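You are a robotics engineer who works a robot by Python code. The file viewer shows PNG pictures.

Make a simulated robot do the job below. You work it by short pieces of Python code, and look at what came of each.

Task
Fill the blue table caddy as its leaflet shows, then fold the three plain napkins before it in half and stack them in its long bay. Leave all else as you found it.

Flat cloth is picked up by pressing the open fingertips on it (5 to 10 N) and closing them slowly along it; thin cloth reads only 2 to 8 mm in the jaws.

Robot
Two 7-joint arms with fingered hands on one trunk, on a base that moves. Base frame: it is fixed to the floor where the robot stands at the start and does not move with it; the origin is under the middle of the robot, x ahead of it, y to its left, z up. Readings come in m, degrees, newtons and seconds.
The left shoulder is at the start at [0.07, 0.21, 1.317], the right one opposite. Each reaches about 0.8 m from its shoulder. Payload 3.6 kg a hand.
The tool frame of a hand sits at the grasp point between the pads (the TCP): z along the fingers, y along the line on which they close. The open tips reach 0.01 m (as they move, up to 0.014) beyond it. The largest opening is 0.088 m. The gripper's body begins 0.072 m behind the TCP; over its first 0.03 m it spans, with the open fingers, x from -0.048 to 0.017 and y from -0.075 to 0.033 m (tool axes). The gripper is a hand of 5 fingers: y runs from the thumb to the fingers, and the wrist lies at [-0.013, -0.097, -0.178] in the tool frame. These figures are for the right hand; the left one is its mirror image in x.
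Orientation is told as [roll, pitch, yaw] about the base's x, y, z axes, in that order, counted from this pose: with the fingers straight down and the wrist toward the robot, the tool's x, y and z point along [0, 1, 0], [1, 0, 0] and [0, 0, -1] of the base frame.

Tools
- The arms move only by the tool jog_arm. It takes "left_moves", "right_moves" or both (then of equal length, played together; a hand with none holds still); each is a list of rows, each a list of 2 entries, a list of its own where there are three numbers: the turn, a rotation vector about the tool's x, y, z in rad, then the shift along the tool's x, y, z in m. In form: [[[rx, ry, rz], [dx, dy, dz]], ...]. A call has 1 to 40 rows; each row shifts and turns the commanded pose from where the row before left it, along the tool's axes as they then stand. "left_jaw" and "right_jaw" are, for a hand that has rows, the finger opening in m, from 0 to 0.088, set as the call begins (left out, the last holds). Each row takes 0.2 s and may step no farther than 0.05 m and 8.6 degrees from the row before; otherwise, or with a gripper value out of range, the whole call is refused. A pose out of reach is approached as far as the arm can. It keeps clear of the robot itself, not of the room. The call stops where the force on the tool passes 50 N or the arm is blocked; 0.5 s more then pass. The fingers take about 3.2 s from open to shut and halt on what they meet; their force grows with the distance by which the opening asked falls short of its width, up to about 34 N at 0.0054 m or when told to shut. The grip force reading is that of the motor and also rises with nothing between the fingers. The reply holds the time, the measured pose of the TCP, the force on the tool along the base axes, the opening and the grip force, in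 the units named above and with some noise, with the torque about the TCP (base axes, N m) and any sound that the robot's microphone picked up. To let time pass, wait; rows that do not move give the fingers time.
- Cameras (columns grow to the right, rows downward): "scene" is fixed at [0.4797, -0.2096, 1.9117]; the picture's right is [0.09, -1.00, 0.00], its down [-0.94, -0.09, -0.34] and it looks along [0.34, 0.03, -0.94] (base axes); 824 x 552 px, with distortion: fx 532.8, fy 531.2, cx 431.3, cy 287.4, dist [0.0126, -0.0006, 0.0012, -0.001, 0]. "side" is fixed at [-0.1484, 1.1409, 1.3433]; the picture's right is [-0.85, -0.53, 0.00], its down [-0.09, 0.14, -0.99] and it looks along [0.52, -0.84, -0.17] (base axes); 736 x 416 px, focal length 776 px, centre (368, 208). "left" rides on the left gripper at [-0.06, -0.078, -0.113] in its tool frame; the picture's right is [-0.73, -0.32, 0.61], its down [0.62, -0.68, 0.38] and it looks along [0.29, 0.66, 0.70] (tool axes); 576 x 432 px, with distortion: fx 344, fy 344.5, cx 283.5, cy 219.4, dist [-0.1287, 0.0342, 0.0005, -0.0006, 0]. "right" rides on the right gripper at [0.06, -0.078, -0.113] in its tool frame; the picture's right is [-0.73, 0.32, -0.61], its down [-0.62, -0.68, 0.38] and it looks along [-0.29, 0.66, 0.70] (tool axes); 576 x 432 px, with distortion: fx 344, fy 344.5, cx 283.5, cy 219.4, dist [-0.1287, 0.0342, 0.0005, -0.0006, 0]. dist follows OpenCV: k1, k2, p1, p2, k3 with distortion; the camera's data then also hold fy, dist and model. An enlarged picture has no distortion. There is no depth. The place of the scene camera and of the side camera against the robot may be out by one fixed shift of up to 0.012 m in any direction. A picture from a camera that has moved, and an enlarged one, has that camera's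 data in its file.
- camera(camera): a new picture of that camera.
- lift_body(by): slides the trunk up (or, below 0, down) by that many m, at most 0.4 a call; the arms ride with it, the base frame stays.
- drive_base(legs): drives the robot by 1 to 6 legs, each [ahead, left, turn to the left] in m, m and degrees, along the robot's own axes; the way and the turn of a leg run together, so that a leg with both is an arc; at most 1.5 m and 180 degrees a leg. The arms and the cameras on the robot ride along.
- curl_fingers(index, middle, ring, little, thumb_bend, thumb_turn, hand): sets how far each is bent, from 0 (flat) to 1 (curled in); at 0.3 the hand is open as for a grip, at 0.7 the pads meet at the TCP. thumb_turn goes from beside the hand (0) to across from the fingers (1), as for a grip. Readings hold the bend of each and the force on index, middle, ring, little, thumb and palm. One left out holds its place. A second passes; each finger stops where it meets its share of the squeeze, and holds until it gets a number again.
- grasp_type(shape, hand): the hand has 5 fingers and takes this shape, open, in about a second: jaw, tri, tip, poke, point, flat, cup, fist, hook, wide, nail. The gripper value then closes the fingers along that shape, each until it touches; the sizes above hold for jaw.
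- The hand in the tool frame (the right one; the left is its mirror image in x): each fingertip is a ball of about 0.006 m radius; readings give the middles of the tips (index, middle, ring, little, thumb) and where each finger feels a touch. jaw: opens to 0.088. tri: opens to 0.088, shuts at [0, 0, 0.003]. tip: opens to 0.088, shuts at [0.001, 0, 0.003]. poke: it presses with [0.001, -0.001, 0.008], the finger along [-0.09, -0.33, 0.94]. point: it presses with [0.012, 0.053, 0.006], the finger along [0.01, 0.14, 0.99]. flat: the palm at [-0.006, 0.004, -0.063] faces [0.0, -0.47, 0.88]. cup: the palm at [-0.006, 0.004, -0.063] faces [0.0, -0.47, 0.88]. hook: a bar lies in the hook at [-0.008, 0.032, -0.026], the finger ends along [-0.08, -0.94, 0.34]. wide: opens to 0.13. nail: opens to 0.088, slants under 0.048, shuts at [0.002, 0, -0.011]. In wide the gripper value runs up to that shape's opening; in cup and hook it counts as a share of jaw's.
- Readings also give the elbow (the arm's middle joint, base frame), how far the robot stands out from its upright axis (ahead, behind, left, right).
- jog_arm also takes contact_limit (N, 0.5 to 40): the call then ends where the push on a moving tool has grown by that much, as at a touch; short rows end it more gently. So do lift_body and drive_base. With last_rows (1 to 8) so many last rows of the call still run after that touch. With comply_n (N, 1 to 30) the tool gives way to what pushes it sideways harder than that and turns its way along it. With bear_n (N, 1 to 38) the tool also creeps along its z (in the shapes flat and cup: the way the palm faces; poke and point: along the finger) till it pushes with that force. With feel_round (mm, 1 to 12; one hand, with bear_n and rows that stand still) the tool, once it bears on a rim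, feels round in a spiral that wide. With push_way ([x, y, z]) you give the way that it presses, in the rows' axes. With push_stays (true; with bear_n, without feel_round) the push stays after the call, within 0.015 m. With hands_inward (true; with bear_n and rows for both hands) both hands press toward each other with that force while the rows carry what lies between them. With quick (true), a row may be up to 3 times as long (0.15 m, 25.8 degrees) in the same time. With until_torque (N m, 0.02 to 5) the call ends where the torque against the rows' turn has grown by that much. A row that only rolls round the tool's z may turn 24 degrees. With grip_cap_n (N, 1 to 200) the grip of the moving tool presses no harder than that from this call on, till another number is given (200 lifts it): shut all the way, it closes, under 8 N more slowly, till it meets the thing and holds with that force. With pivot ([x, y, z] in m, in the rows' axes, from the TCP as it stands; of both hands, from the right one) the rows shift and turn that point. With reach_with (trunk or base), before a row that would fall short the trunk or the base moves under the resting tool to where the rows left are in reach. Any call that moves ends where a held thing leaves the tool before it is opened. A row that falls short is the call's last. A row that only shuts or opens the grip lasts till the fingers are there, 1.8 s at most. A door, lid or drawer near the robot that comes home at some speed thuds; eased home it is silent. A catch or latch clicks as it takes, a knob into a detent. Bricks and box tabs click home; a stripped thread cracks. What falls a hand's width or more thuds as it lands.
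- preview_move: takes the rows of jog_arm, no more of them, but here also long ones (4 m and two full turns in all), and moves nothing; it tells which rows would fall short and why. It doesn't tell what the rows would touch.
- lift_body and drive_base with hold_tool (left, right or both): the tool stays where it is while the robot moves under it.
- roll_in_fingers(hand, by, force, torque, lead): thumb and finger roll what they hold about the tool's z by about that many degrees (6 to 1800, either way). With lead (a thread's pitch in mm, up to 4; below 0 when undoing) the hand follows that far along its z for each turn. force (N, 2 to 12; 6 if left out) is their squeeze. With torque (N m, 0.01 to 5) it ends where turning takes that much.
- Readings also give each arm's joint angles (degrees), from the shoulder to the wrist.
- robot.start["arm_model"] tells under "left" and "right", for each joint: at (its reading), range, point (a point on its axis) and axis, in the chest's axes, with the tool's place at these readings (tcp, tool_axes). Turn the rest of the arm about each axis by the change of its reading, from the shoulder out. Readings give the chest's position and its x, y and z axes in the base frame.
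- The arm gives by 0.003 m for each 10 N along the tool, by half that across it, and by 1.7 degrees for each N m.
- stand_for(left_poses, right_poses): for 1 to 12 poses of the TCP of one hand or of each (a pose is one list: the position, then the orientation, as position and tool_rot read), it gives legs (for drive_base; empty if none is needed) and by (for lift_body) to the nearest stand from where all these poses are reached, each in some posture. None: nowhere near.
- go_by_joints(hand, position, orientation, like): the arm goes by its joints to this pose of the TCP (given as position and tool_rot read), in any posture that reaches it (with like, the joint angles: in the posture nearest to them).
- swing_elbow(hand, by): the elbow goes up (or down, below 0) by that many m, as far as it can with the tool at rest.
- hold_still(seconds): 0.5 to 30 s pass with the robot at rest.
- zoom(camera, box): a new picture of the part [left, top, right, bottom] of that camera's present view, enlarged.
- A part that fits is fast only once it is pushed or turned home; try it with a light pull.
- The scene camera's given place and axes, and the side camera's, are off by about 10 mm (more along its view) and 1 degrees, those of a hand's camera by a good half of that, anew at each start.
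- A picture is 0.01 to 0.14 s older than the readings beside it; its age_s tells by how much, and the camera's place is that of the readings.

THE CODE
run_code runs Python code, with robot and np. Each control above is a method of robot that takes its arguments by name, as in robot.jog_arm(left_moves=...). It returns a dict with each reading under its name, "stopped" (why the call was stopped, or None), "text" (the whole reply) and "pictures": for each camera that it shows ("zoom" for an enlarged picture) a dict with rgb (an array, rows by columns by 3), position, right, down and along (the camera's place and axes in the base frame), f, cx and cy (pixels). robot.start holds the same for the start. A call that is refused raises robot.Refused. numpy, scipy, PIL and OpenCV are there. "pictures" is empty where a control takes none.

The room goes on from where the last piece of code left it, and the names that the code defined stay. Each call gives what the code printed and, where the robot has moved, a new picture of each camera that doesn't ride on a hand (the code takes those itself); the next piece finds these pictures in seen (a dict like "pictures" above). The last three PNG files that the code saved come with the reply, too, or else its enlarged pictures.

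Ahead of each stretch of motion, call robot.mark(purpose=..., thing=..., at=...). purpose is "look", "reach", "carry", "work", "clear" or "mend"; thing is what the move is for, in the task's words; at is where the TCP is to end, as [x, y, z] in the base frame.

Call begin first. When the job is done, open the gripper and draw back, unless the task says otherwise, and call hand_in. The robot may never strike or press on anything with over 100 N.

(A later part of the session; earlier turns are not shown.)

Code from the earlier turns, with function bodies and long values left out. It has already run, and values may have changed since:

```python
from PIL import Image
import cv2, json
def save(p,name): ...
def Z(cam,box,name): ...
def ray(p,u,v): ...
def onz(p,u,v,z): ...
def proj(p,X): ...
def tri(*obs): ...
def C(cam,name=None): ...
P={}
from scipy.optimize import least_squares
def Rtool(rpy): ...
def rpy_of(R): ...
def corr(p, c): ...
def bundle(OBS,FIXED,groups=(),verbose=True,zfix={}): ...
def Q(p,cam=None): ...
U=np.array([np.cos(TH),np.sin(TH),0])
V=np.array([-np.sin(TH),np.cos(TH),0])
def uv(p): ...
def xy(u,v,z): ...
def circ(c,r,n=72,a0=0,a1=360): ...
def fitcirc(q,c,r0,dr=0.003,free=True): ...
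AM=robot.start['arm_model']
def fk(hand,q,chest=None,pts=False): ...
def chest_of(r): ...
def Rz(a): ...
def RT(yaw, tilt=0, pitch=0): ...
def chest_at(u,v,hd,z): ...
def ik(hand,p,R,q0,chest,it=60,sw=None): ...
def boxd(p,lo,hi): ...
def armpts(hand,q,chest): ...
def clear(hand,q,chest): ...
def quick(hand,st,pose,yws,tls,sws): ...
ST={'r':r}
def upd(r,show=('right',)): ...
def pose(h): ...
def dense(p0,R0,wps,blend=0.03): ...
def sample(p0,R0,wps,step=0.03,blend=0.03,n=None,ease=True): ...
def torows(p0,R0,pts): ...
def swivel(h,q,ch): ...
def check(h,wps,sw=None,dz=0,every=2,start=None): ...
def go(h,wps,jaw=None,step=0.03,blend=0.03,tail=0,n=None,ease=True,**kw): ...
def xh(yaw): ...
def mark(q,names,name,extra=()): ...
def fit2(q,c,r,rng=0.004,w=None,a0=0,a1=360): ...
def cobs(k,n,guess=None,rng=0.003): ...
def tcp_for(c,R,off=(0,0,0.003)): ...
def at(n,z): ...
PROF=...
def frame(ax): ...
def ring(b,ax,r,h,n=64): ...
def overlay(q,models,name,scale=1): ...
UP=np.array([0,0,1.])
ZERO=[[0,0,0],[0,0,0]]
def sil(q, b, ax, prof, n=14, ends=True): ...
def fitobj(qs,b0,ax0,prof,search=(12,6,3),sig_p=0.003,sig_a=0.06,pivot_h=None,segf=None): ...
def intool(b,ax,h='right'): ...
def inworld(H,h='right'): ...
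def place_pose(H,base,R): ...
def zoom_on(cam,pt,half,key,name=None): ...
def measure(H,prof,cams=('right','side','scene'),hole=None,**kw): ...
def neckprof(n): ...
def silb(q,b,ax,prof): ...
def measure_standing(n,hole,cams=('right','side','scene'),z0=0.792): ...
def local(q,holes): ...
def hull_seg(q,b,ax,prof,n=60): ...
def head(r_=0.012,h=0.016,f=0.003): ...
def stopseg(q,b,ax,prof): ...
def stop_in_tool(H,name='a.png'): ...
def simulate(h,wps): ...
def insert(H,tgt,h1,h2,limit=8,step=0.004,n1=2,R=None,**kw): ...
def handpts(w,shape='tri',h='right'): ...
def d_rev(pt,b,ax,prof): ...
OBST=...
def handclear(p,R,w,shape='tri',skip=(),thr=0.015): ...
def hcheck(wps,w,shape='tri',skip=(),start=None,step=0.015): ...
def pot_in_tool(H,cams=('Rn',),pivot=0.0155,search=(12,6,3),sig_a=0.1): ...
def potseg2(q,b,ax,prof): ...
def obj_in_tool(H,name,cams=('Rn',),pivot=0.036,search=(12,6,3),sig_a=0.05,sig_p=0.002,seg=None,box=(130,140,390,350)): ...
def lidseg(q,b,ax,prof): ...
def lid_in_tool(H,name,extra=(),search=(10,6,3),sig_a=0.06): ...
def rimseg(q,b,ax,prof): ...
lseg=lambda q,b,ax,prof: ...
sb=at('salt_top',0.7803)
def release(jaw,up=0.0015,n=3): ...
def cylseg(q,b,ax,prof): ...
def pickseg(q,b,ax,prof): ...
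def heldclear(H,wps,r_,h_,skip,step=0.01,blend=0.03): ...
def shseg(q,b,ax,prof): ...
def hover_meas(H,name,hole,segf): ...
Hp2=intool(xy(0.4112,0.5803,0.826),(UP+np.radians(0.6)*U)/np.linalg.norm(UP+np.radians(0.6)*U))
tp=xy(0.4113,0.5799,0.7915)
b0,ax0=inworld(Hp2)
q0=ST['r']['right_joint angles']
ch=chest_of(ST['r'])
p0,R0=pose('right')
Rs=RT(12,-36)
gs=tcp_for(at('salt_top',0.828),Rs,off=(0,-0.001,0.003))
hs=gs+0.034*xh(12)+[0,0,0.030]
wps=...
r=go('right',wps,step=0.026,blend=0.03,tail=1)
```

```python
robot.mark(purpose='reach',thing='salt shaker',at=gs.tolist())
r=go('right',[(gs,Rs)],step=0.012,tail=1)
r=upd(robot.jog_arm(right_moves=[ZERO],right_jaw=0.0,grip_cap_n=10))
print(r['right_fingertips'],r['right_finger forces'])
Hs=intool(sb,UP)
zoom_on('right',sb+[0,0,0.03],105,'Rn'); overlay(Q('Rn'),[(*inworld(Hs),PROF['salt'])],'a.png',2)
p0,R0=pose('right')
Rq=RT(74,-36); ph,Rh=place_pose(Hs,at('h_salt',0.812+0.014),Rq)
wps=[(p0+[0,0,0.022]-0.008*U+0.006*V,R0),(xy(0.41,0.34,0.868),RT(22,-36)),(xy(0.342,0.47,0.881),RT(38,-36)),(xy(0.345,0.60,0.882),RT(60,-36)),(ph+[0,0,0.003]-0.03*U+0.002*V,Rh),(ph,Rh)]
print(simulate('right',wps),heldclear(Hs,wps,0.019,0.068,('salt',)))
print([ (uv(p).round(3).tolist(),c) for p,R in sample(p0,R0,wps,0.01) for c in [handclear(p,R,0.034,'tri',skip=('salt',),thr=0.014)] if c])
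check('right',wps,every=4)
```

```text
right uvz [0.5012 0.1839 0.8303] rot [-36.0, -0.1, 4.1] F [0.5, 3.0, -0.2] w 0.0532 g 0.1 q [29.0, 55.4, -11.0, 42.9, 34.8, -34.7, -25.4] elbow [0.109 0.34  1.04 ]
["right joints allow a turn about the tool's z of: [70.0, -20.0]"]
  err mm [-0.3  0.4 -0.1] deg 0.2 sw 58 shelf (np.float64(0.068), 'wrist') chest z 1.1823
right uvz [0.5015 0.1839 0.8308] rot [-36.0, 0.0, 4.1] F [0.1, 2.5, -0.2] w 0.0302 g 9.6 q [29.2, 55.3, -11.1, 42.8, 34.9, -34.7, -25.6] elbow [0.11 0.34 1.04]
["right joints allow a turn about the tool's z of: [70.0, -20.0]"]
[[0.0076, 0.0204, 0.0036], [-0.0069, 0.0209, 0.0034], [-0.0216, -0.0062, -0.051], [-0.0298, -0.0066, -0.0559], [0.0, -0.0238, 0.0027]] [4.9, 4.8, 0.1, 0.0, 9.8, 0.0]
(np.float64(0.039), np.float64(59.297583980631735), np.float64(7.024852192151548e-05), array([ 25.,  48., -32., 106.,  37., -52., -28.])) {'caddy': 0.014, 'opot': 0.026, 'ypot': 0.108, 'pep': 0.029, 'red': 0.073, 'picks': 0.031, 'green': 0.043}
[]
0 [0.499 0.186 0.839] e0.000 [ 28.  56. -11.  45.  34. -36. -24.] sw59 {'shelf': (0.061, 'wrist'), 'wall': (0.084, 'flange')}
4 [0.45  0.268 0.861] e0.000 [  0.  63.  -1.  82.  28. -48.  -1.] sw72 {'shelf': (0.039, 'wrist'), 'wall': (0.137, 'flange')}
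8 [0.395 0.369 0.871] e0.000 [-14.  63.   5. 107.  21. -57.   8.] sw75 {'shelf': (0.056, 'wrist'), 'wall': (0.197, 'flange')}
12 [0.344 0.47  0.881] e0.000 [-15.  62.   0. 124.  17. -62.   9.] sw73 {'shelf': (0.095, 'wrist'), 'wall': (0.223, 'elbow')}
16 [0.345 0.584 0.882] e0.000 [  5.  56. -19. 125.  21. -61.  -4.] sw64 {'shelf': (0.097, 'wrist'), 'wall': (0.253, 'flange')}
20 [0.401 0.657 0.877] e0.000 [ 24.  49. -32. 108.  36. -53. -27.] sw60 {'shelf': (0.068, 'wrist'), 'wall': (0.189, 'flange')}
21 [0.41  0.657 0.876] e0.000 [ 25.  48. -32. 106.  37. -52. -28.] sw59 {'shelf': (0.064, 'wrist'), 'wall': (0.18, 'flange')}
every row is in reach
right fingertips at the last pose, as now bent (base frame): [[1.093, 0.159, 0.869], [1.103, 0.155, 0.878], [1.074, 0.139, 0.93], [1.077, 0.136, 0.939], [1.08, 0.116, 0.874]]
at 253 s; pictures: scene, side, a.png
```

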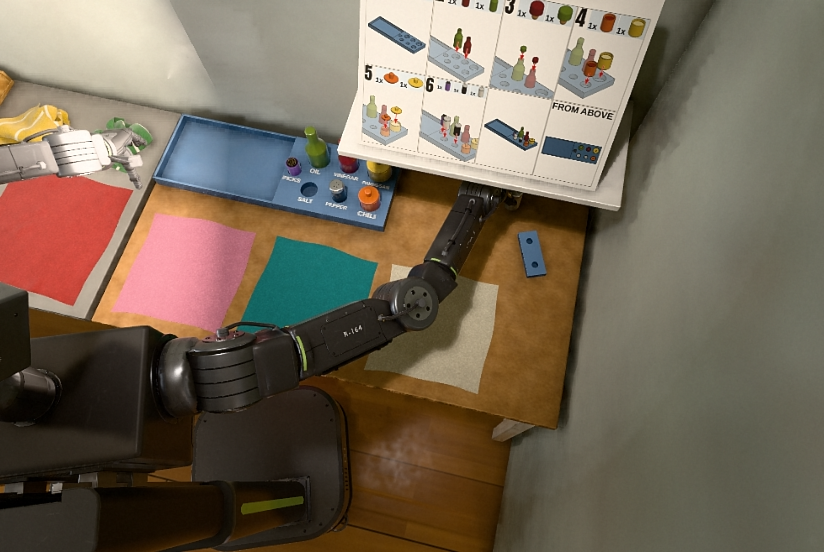

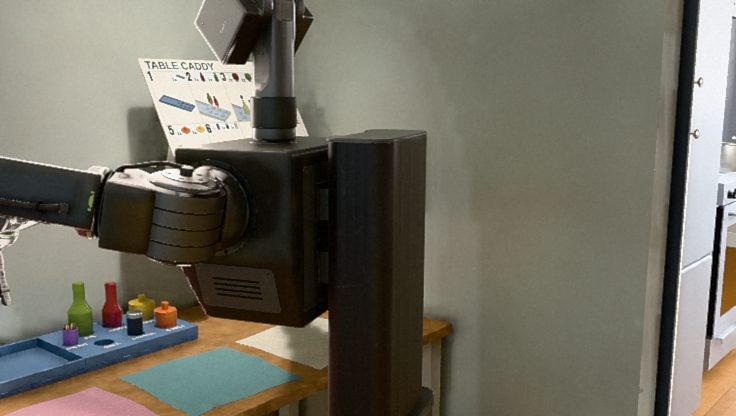

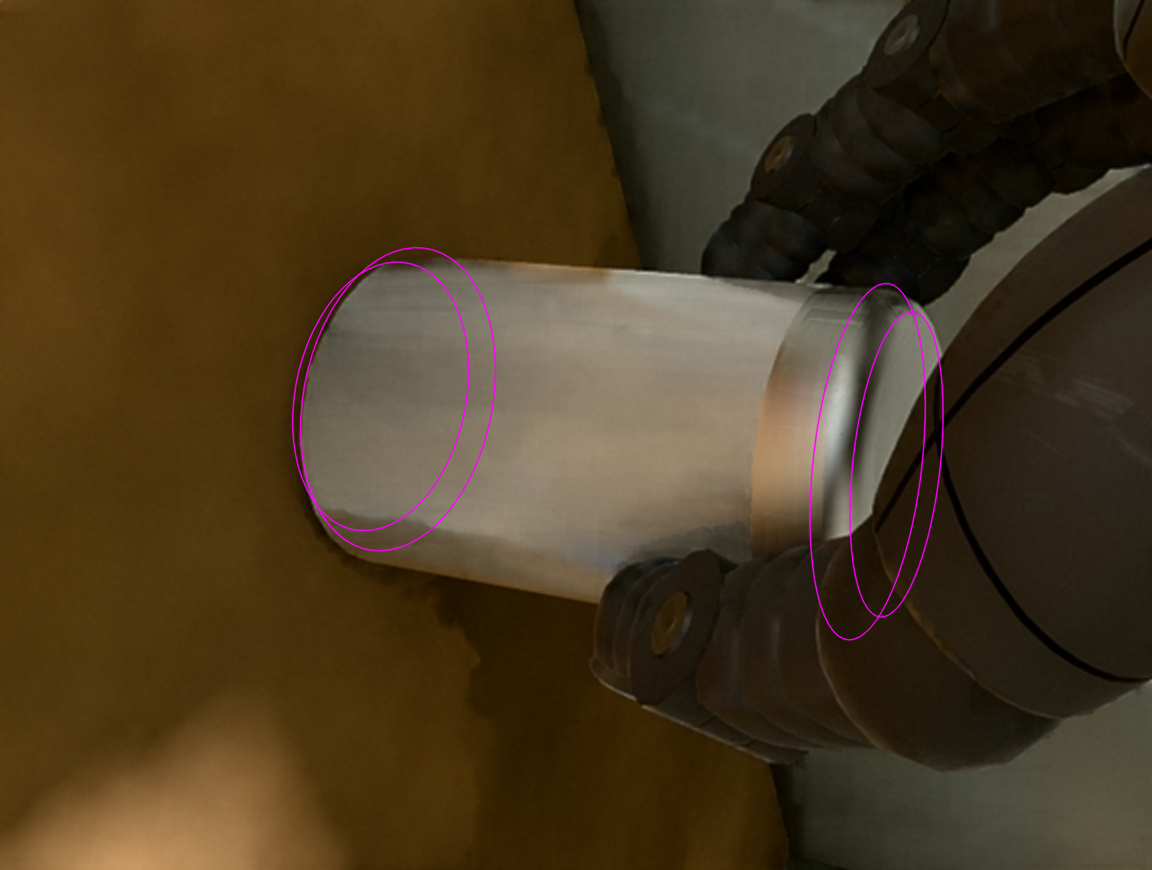

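```python
robot.mark(purpose='carry',thing='salt shaker',at=ph.tolist())
r=go('right',wps,step=0.024,blend=0.035,tail=1)
print(r['right_fingertips'],r['right_finger forces'])
HCAP=0.0573
Hs2=hover_meas(Hs,'salt','h_salt',shseg)
```

```text
right uvz [0.4091 0.6565 0.8758] rot [-35.8, 0.2, 66.0] F [-0.5, 3.0, -0.8] w 0.0295 g 10.1 q [24.4, 47.7, -31.1, 106.6, 36.5, -53.5, -28.3] elbow [0.098 0.371 0.994]
["right joints allow a turn about the tool's z of: [100.0, -170.0]"]
  err mm [-0.6 -0.2 -0.7] deg 0.4 sw 59 shelf (np.float64(0.066), 'wrist') chest z 1.1812
[[0.0076, 0.0204, 0.0036], [-0.0077, 0.0208, 0.004], [-0.0221, -0.004, -0.0549], [-0.0308, -0.0052, -0.0599], [-0.0016, -0.0244, 0.0016]] [4.2, 5.6, 0.0, 0.0, 9.4, 0.0]
fit: base uvz [0.4138 0.6544 0.8257] tilt(u,v) deg [-1.73  0.74] shift mm [ 1.5 -0.1  0.4] med res 0.49
h_salt [-0.1 -1.5  0. ] r 0.0202 1.86
h_salt [-0.3  0.1  0. ] r 0.0201 2.08
prior [0.4106 0.6548 0.8253]
at 259 s; pictures: scene, side, a.png, b.png
```

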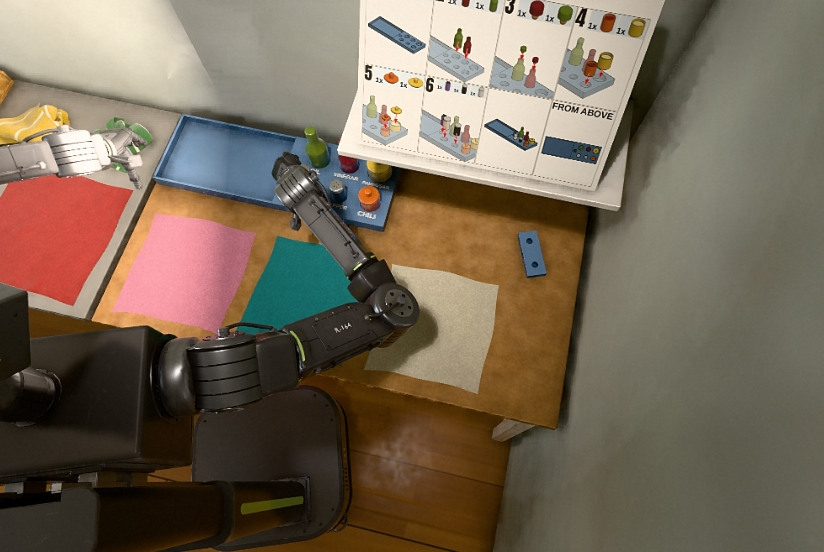

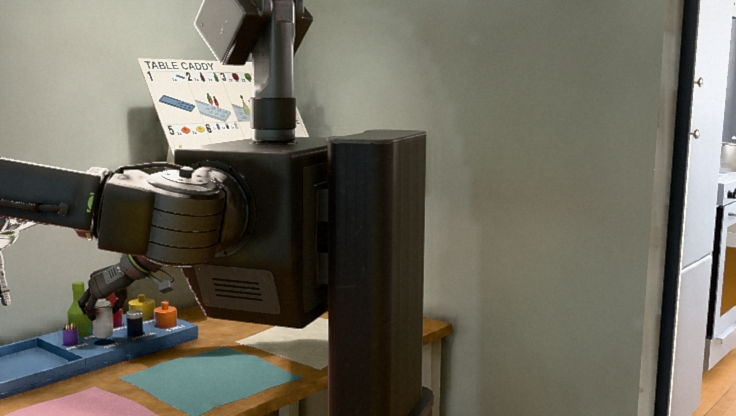

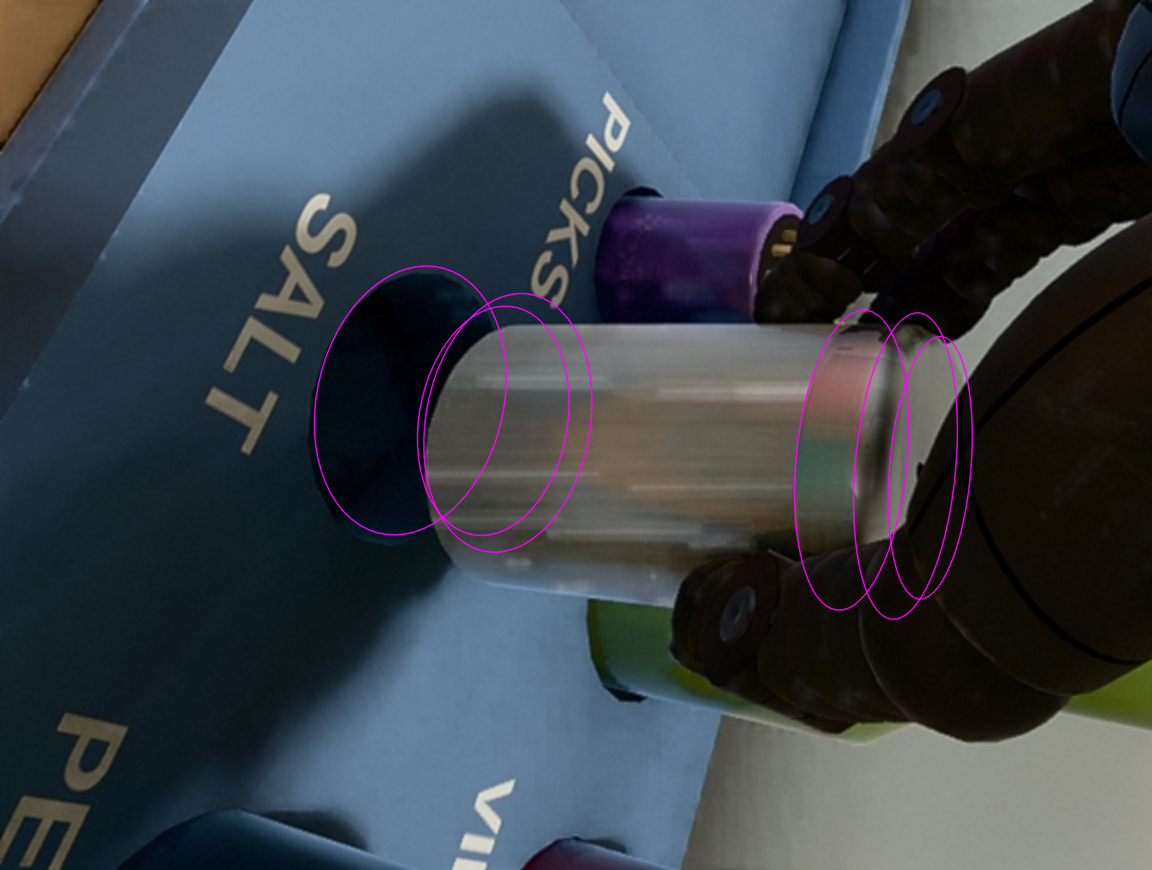

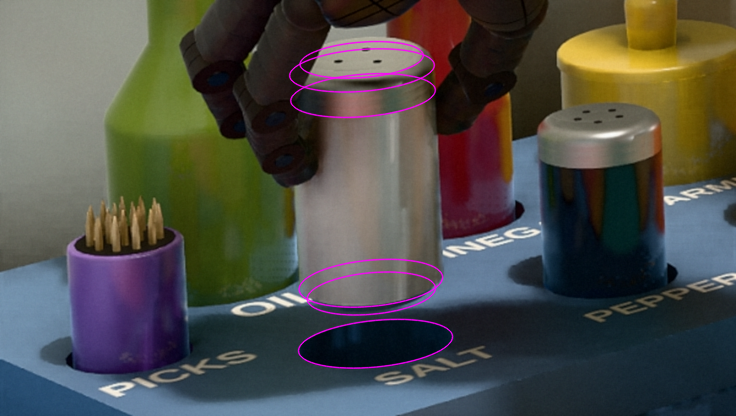

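```python
qs=[Q('Rn'),Q('Dm')]
b0,ax0=inworld(Hs); b0=b0+0.004*U-0.005*V+[0,0,0.001]; ax0=UP-0.03*U+0.03*V; ax0/=np.linalg.norm(ax0)
b,ax=fitobj(qs,b0,ax0,PROF['salt'],search=(16,10,5,3),sig_p=0.003,sig_a=0.08,pivot_h=0.047,segf=shseg)
for q,nm,s in zip(qs,'ab',(2,1)): overlay(q,[(b,ax,PROF['salt']+[(0.0188,HCAP)])],nm+'.png',s)
print(intool(b+0.047*ax,ax))
```

```text
fit: base uvz [0.4174 0.6513 0.8248] tilt(u,v) deg [-2.24  1.96] shift mm [ 2.6  1.4 -1.5] med res 0.51
(array([-0.0035, -0.0016,  0.0075]), array([-0.5459,  0.0183, -0.8376]))
at 259 s; pictures: a.png, b.png
```

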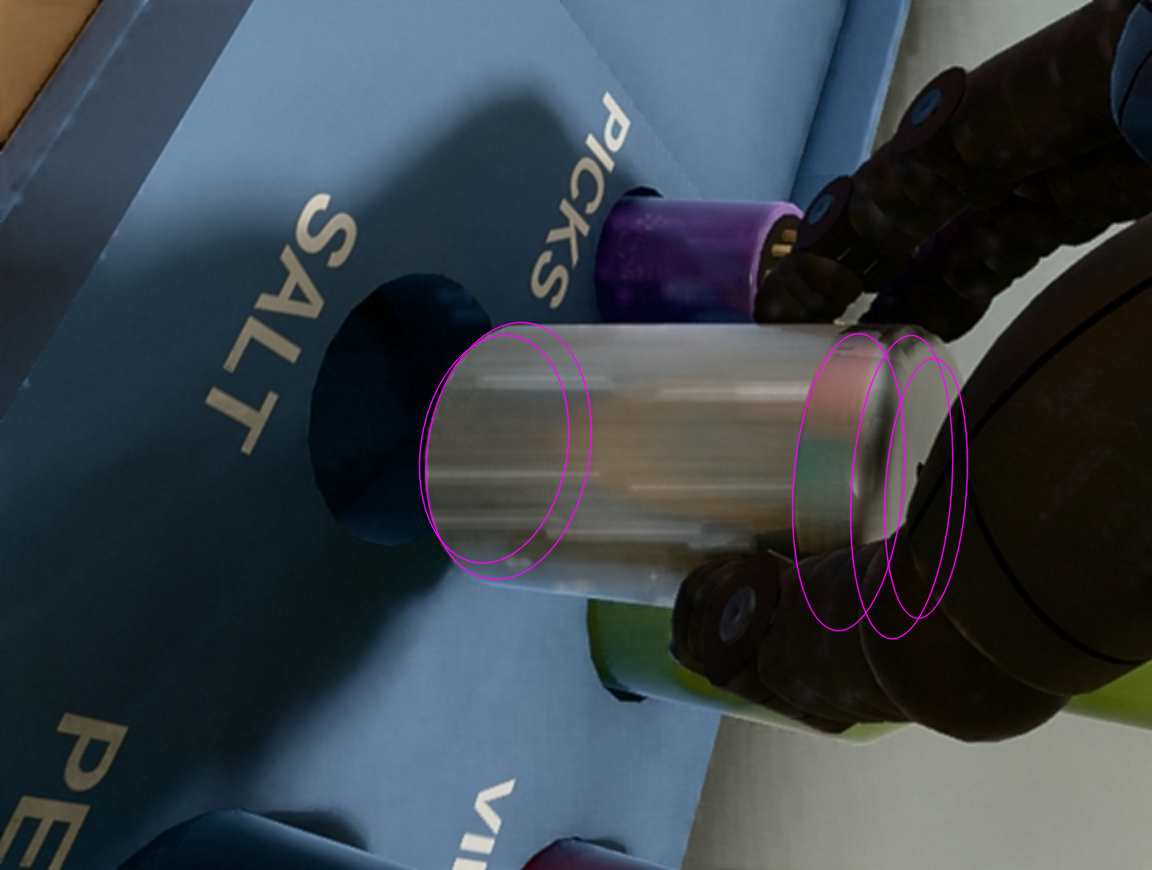

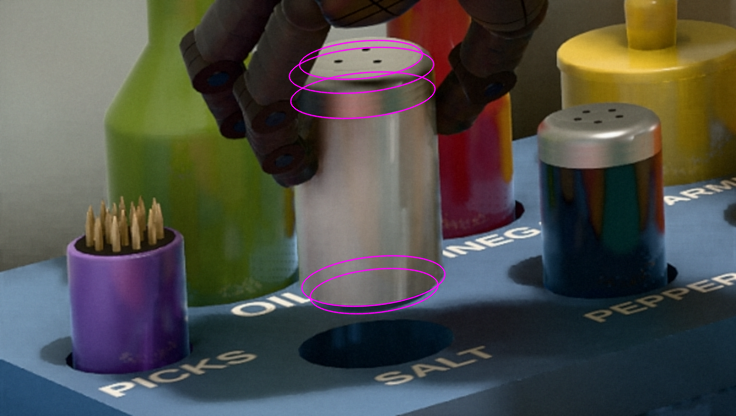

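```python
old=(P['Rn'],P['Dm'])
b0,ax0=inworld(Hs); zoom_on('right',b0+0.02*ax0,120,'Rn'); zoom_on('side',b0+0.025*ax0,28,'Dm')
Image.fromarray(cv2.resize(P['Rn']['rgb'],None,fx=2,fy=2,interpolation=cv2.INTER_CUBIC)).save('a.png')
Image.fromarray(cv2.resize(P['Dm']['rgb'][:,200:560],None,fx=2.2,fy=2.2,interpolation=cv2.INTER_CUBIC)).save('b.png')
d=np.abs(P['Rn']['rgb'].astype(int)-old[0]['rgb']).max(2); print(d.mean(),(d>30).mean())
d=np.abs(P['Dm']['rgb'].astype(int)-old[1]['rgb']).max(2); print(d.mean(),(d>30).mean())
print(uv(Q('Rn')['position']),uv(Q('Dm')['position']))
```

```text
2.9088561621966793 0.0
2.1152507054765888 0.0
[0.2793 0.6098 0.935 ] [-0.9633  1.4848  1.3457]
at 259 s; pictures: a.png, b.png
```

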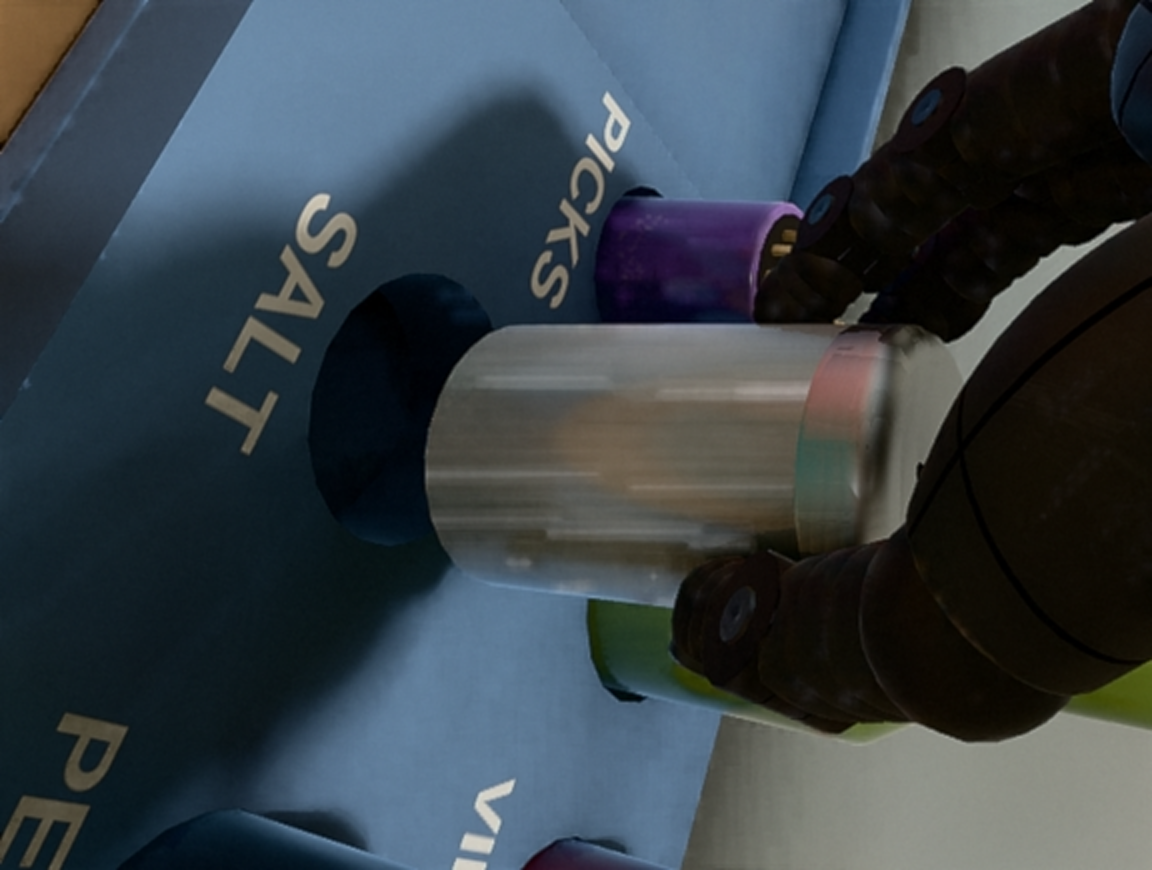

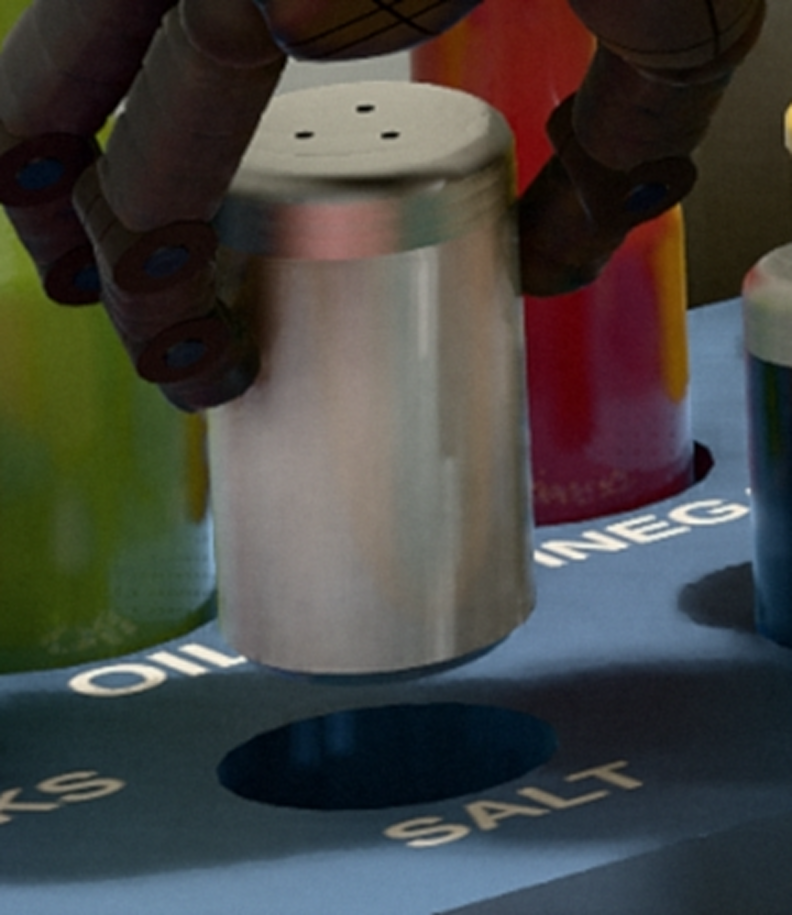

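```python
qR=dict(Q('Rn')); qD=Q('Dm')
dR=local(qR,['h_salt'])[0]; dD=local(qD,['h_salt'])[0]
qR['position']=np.array(qR['position'])-dR; qD=dict(qD); qD['position']=np.array(qD['position'])-dD
fR=lambda L:(np.array(L,float)+0.5)/2-0.5; fD=lambda L:(np.array(L,float)+0.5)/2.2-0.5+[200,0]
def dcurve(px,c):
    a=c[:-1];d=c[1:]-a; t=np.clip(((px[:,None]-a)*d).sum(-1)/(d*d).sum(-1),0,1); return np.linalg.norm(px[:,None]-(a+t[...,None]*d),axis=-1).min(1)
def res(x):
    ax=UP+x[3]*U+x[4]*V; ax/=np.linalg.norm(ax); b=xy(*x[:3]); out=[]
    for q,sp,rings in [(qR,fR([(520,325),(700,324),(830,324),(500,587),(580,597),(670,607)]),[(0.0188,0.0035,fR([(426,460),(431,420),(432,520),(460,360),(455,565)])),(0.0188,0.0573,fR([(795,470),(800,420),(825,350)]))]),
                       (qD,fD([(520,230),(527,380),(535,590),(210,430),(218,620)]),[(0.0188,0.0035,fD([(370,673),(280,668),(480,650)])),(0.0188,0.0573,fD([(330,260),(440,243)]))])]:
        for u_,v_ in sp:
            o,d=ray(q,u_,v_); n=np.cross(d,ax); n/=np.linalg.norm(n); out.append((abs((b-o)@n)-0.0188)*1000)
        for r_,h,px in rings:
            c=proj(q,ring(b,ax,r_,h,120)); out+=list(dcurve(px,np.vstack([c,c[:1]]))/3.6)
    out+=list((proj(qD,b+0.0675*ax)[0]-fD([(353,126)])[0])/3.6)
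    return np.array(out)
s=least_squares(res,[0.416,0.652,0.826,-0.06,0.05],x_scale=[1e-3]*3+[0.02]*2)
print(s.x[:3].round(4),np.degrees(s.x[3:]).round(1),s.fun.round(1))
ax=UP+s.x[3]*U+s.x[4]*V; ax/=np.linalg.norm(ax); b=xy(*s.x[:3])
for q,nm,sc in zip((qR,qD),'ab',(2,1)): overlay(q,[(b,ax,PROF['salt']+[(0.0188,HCAP)])],nm+'.png',sc)
print(intool(b+0.047*ax,ax))
```

```text
h_salt [-0.1 -1.5  0. ] r 0.0202 1.85
h_salt [-0.3  0.   0. ] r 0.0202 2.07
[0.4165 0.652  0.8256] [-3.1  2.6] [-0.2  0.3  0.5  0.4  0.3  0.   0.   0.1  0.   0.   0.2  0.4  0.1  0.1
  0.3  0.2 -0.3  0.1  0.5  0.6  0.4  0.5  0.3  0.3 -0.1  0.7]
(array([-0.0024, -0.0009,  0.0058]), array([-0.5317,  0.0257, -0.8465]))
at 259 s; pictures: a.png, b.png
```

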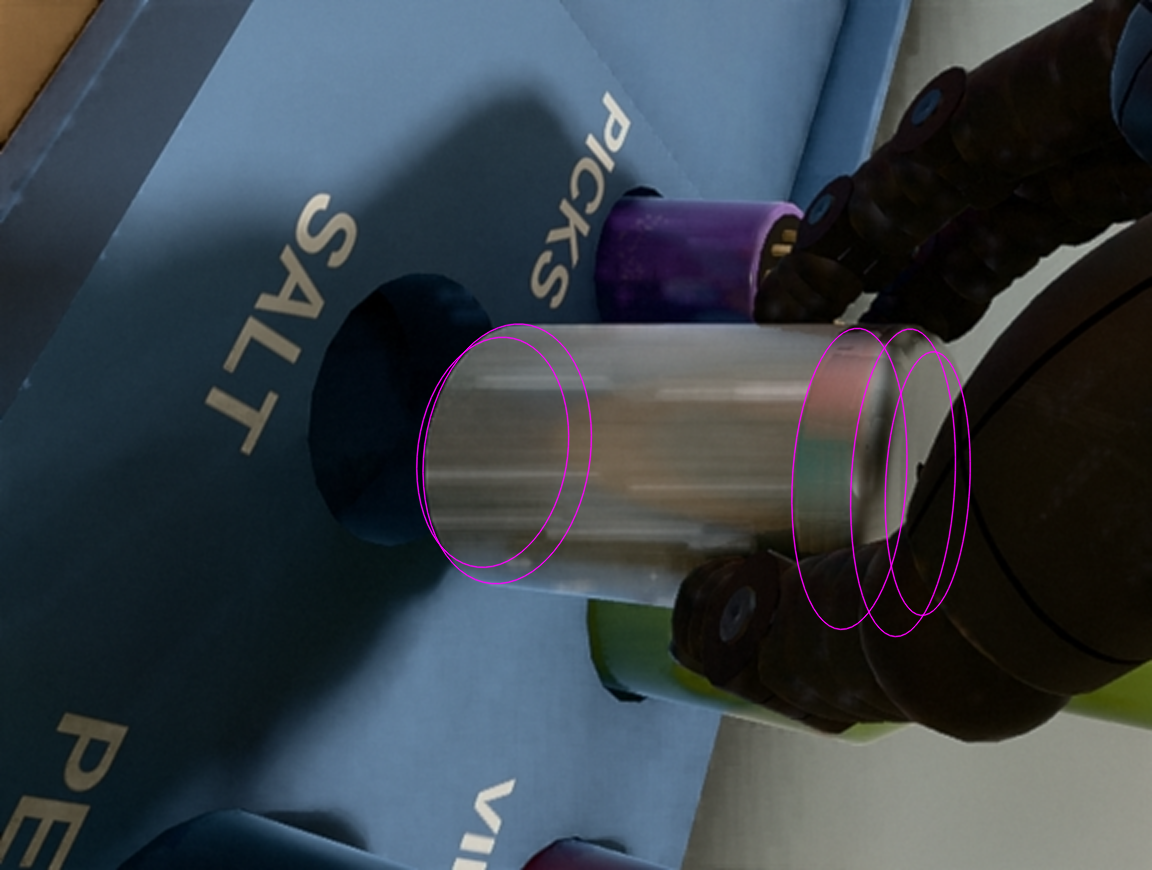

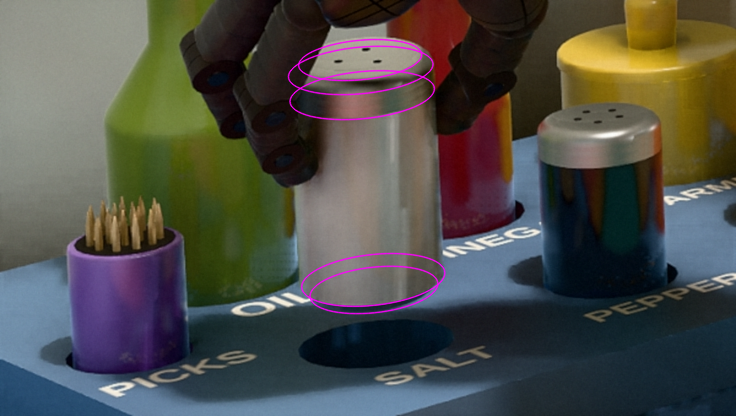

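```python
def onring(q,px,b,ax,r_,h):
    out=[]
    for u_,v_ in px:
        o,d=ray(q,u_,v_); c=b+h*ax; x=o+d*((c-o)@ax)/(d@ax); out.append((np.linalg.norm(x-c)-r_)*1000*abs(d@ax)/np.linalg.norm(d))
    return out
def res(x,wr=1):
    ax=UP+x[3]*U+x[4]*V; ax/=np.linalg.norm(ax); b=xy(*x[:3]); out=[];o2=[]
    for q,sp,rings in [(qR,fR([(520,325),(700,324),(830,324),(500,587),(580,597),(670,607)]),[(0.0188,0.0038,fR([(426,460),(431,420),(432,520)])),(0.0188,0.0573,fR([(795,470),(800,420)]))]),
                       (qD,fD([(520,230),(527,380),(535,590),(210,430),(218,620)]),[(0.0188,0.0038,fD([(370,673),(280,668),(480,650)])),(0.0188,0.0573,fD([(330,260),(440,243)]))])]:
        for u_,v_ in sp:
            o,d=ray(q,u_,v_); n=np.cross(d,ax); n/=np.linalg.norm(n); out.append((abs((b-o)@n)-0.019)*1000)
        for r_,h,px in rings: o2+=onring(q,px,b,ax,r_,h)
    o2+=list((proj(qD,b+0.0675*ax)[0]-fD([(353,126)])[0])/3.6)
    return np.r_[out,wr*np.array(o2)]
for wr in (1,0.2):
    s=least_squares(res,[0.417,0.652,0.826,-0.09,0.05],x_scale=[1e-3]*3+[0.02]*2,args=(wr,))
    print(s.x[:3].round(4),np.degrees(s.x[3:]).round(1),res(s.x).round(1))
ax=UP+s.x[3]*U+s.x[4]*V; ax/=np.linalg.norm(ax); b=xy(*s.x[:3])
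for q,nm,sc in zip((qR,qD),'ab',(2,1)): overlay(q,[(b,ax,PROF['salt']+[(0.0188,HCAP)])],nm+'.png',sc)
print(intool(b+0.047*ax,ax))
```

```text
[0.4165 0.6521 0.8254] [-2.8  2.5] [-0.5  0.1  0.4  0.2  0.1 -0.2  0.2  0.  -0.5 -0.2  0.3  0.1  0.2  0.1
 -0.3 -0.1  0.7  0.4  0.6 -0.3 -0.3 -0.1  0.8]
[0.4173 0.652  0.8258] [-4.4  2.7] [-0.1  0.  -0.   0.   0.  -0.1 -0.   0.  -0.2 -0.2  0.   0.5  0.6  0.4
 -0.7 -0.5  0.9  0.7  0.7 -0.6 -0.7  0.3  0.7]
(array([-0.0022, -0.0009,  0.0055]), array([-0.5127,  0.0208, -0.8583]))
at 259 s; pictures: a.png, b.png
```

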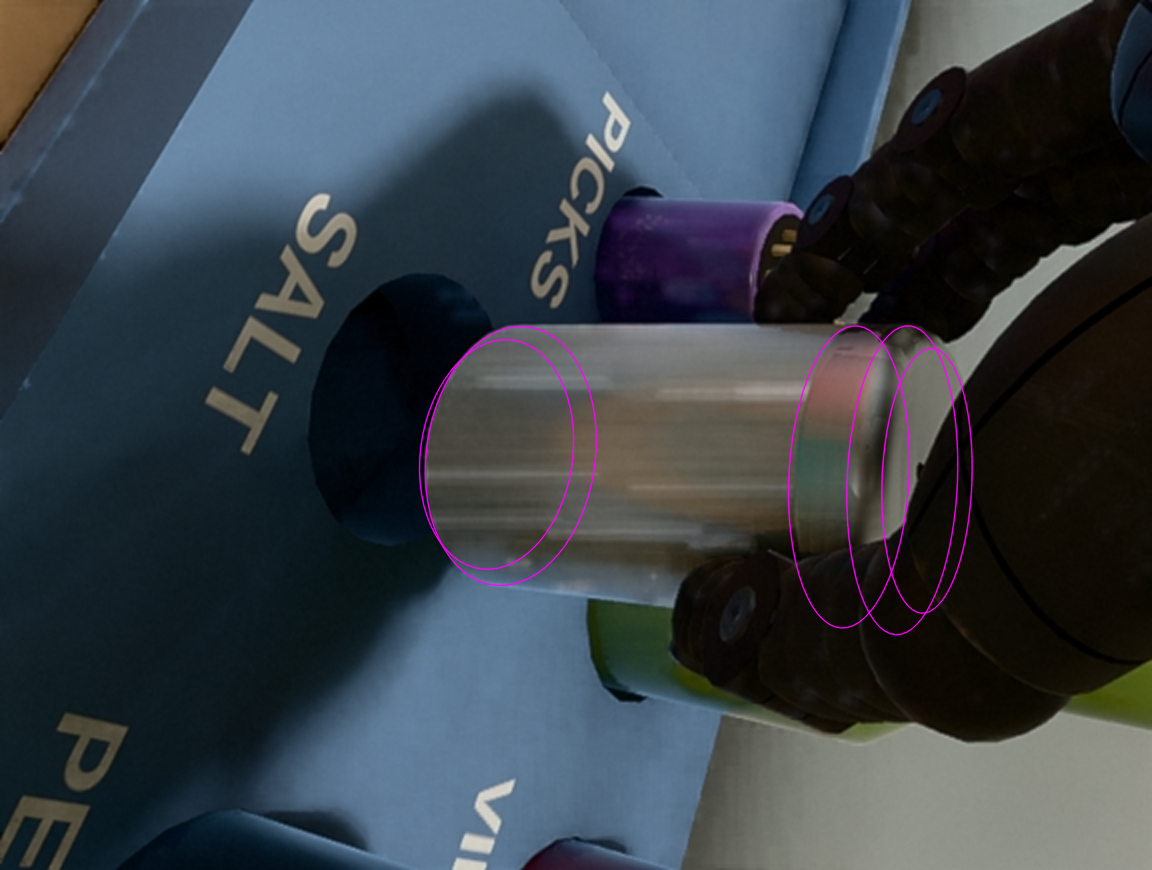

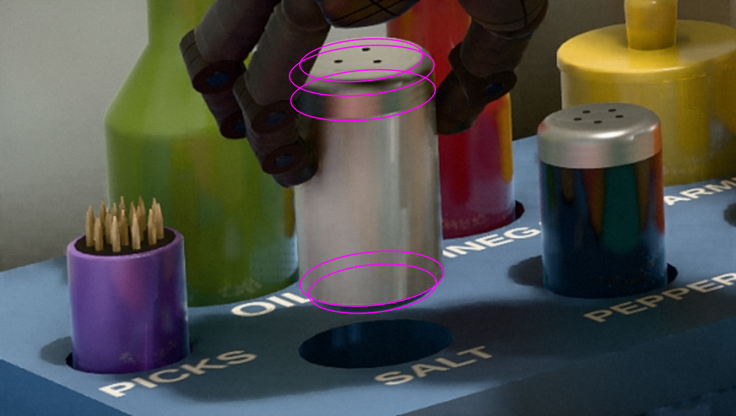

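```python
ax=UP+np.radians(-4.1)*U+np.radians(2.6)*V; ax/=np.linalg.norm(ax)
Hs2=intool(xy(0.4171,0.652,0.8257),ax); ts=at('h_salt',0.7915)
pe,Re=place_pose(Hs2,ts,pose('right')[1]); print(handclear(pe,Re,0.05,'tri',skip=('salt',),thr=0.02))
robot.mark(purpose='carry',thing='salt shaker',at=pe.tolist())
r=insert(Hs2,ts,0.026,-0.002,limit=5,step=0.004,n1=3)
print(r['right_fingertips'],r['right_finger forces'])
b0,ax0=inworld(Hs2)
zoom_on('right',b0+[0,0,0.035],115,'Rn','a.png'); zoom_on('side',b0+[0,0,0.04],26,'Dm','b.png')
```

```text
{'caddy': (19, 'index'), 'picks': (15, 'middle')}
right uvz [0.4068 0.6576 0.8422] rot [-31.4, -1.3, 66.4] F [0.2, 2.2, 2.6] w 0.0295 g 9.5 q [23.1, 46.7, -31.8, 101.5, 41.0, -48.8, -30.9] elbow [0.094 0.373 0.987]
["right joints allow a turn about the tool's z of: [90.0, -190.0]"]
held base - target mm [-0.1  0.3  0. ]
[[0.0076, 0.0204, 0.0036], [-0.0083, 0.0211, 0.0032], [-0.0221, -0.004, -0.0549], [-0.0308, -0.0052, -0.0599], [-0.0016, -0.0244, 0.0016]] [4.3, 5.8, 0.0, 0.1, 9.8, 0.1]
at 262 s; pictures: scene, side, a.png, b.png
```

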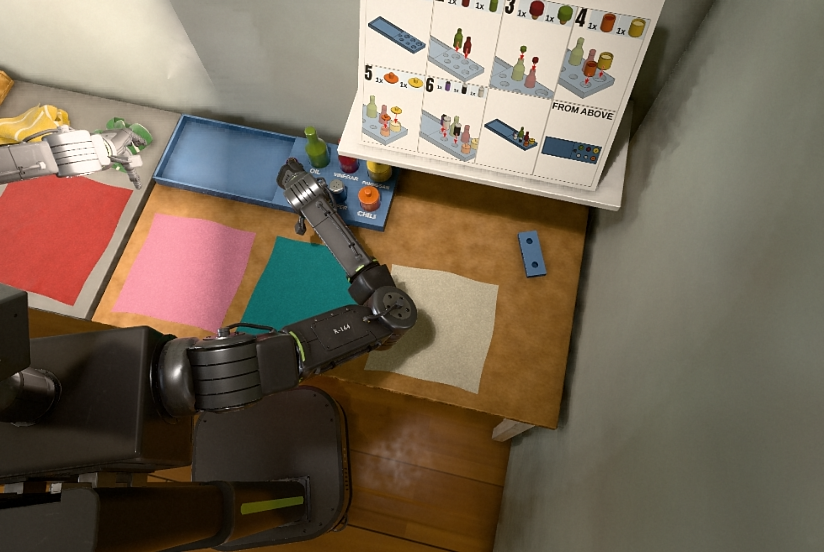

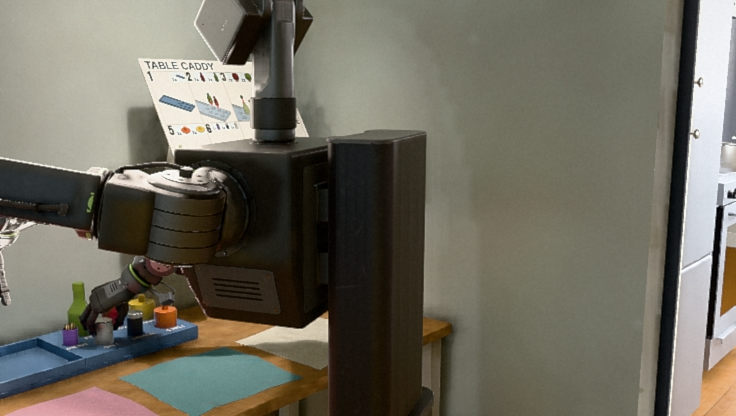

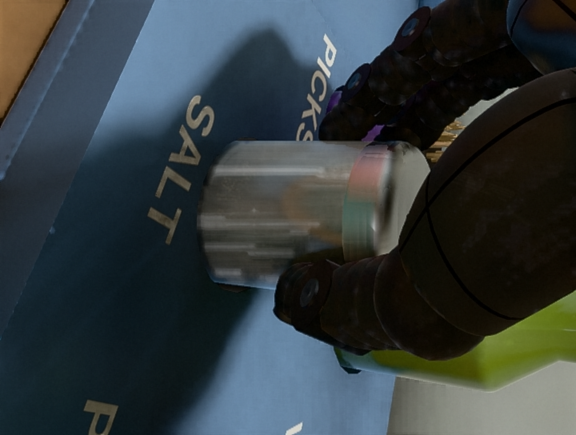

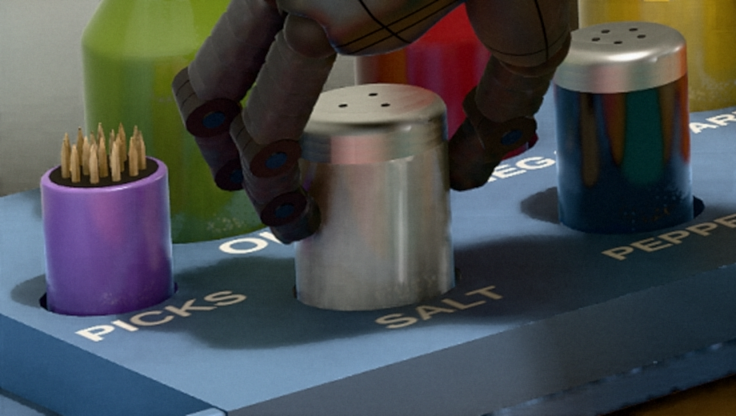

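```python
OBST['salt']=(ts,UP,[(0.019,0),(0.019,0.068)])
P['Sf']=C('scene'); P['Sp']=Z('scene',[90,190,300,345],'a.png'); P['Sb']=Z('scene',[140,100,320,220],'b.png'); P['Sbase']=Z('scene',[120,330,440,550],'c.png')
for h in ('left','right'):
    print(h,np.array(AM[h]['range']).tolist()); print(np.array(AM[h]['point']).round(3).tolist())
print(robot.start['text'])
```

```text
left [[-66.0, 170.0], [-23.0, 147.0], [-147.0, 147.0], [2.0, 144.0], [-164.0, 164.0], [-81.0, 81.0], [-172.0, 172.0]]
[[0.068, 0.144, 0.0], [0.068, 0.211, 0.0], [0.15, 0.249, 0.017], [0.354, 0.312, 0.051], [0.409, 0.233, 0.033], [0.466, 0.049, -0.015], [0.499, 0.049, -0.059]]
right [[-66.0, 170.0], [-23.0, 147.0], [-147.0, 147.0], [2.0, 144.0], [-164.0, 164.0], [-81.0, 81.0], [-172.0, 172.0]]
[[0.068, -0.141, 0.0], [0.068, -0.209, 0.0], [0.025, -0.266, -0.058], [-0.048, -0.408, -0.204], [0.048, -0.398, -0.197], [0.228, -0.337, -0.142], [0.262, -0.337, -0.186]]
clock: 0.0
left_position: [0.5674, 0.0347, 1.1216]
left_tool_rot: [0.1, 0.1, 0.0]
left_contact_force: [0.0, 0.0, 0.0]
left_moment: [0.0, 0.0, 0.0]
left_gripper_width: 0.0877
left_gripper_force: 0.1
left_shape: jaw
left_bend: [0.3, 0.3, 0.3, 0.3, 0.3, 0.97]
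left_finger forces: [0.0, 0.1, 0.0, 0.0, 0.1, 0.0]
left_fingertips: [[-0.0036, 0.0493, 0.0023], [0.0092, 0.0501, 0.0026], [0.0225, 0.0503, 0.0005], [0.0357, 0.048, -0.0158], [-0.0006, -0.0503, 0.0013]]
left_joint angles: [101.7, 24.2, -107.5, 99.7, 60.5, -68.5, 84.9]
left_elbow: [0.357, 0.311, 1.367]
right_position: [0.3296, -0.3263, 0.9951]
right_tool_rot: [0.0, 0.1, 0.0]
right_contact_force: [0.0, 0.0, 0.0]
right_moment: [0.0, 0.0, 0.0]
right_gripper_width: 0.0877
right_gripper_force: 0.0
right_shape: jaw
right_bend: [0.3, 0.3, 0.3, 0.3, 0.3, 0.97]
right_finger forces: [0.1, 0.0, 0.0, 0.0, 0.0, 0.0]
right_fingertips: [[0.0049, 0.0483, 0.0017], [-0.0084, 0.0496, 0.0035], [-0.0227, 0.0501, -0.0001], [-0.0362, 0.0479, -0.0161], [-0.0004, -0.0504, 0.0011]]
right_joint angles: [-36.2, 38.4, 22.3, 142.0, 34.0, -71.0, 18.9]
right_elbow: [-0.046, -0.409, 1.112]
trunk travel left (down, up): [-0.852, 0.088]
robot x, y, heading: [0.0015, 0.0014, -0.1]
stands out: [0.63, 0.27, 0.38, 0.48]
chest position: [0.0025, -0.0011, 1.3165]
chest axes: [[1.0, 0.0, -0.0019], [0.0, 1.0, 0.0008], [0.0019, -0.0008, 1.0]]
at 262 s; pictures: a.png, b.png, c.png
```

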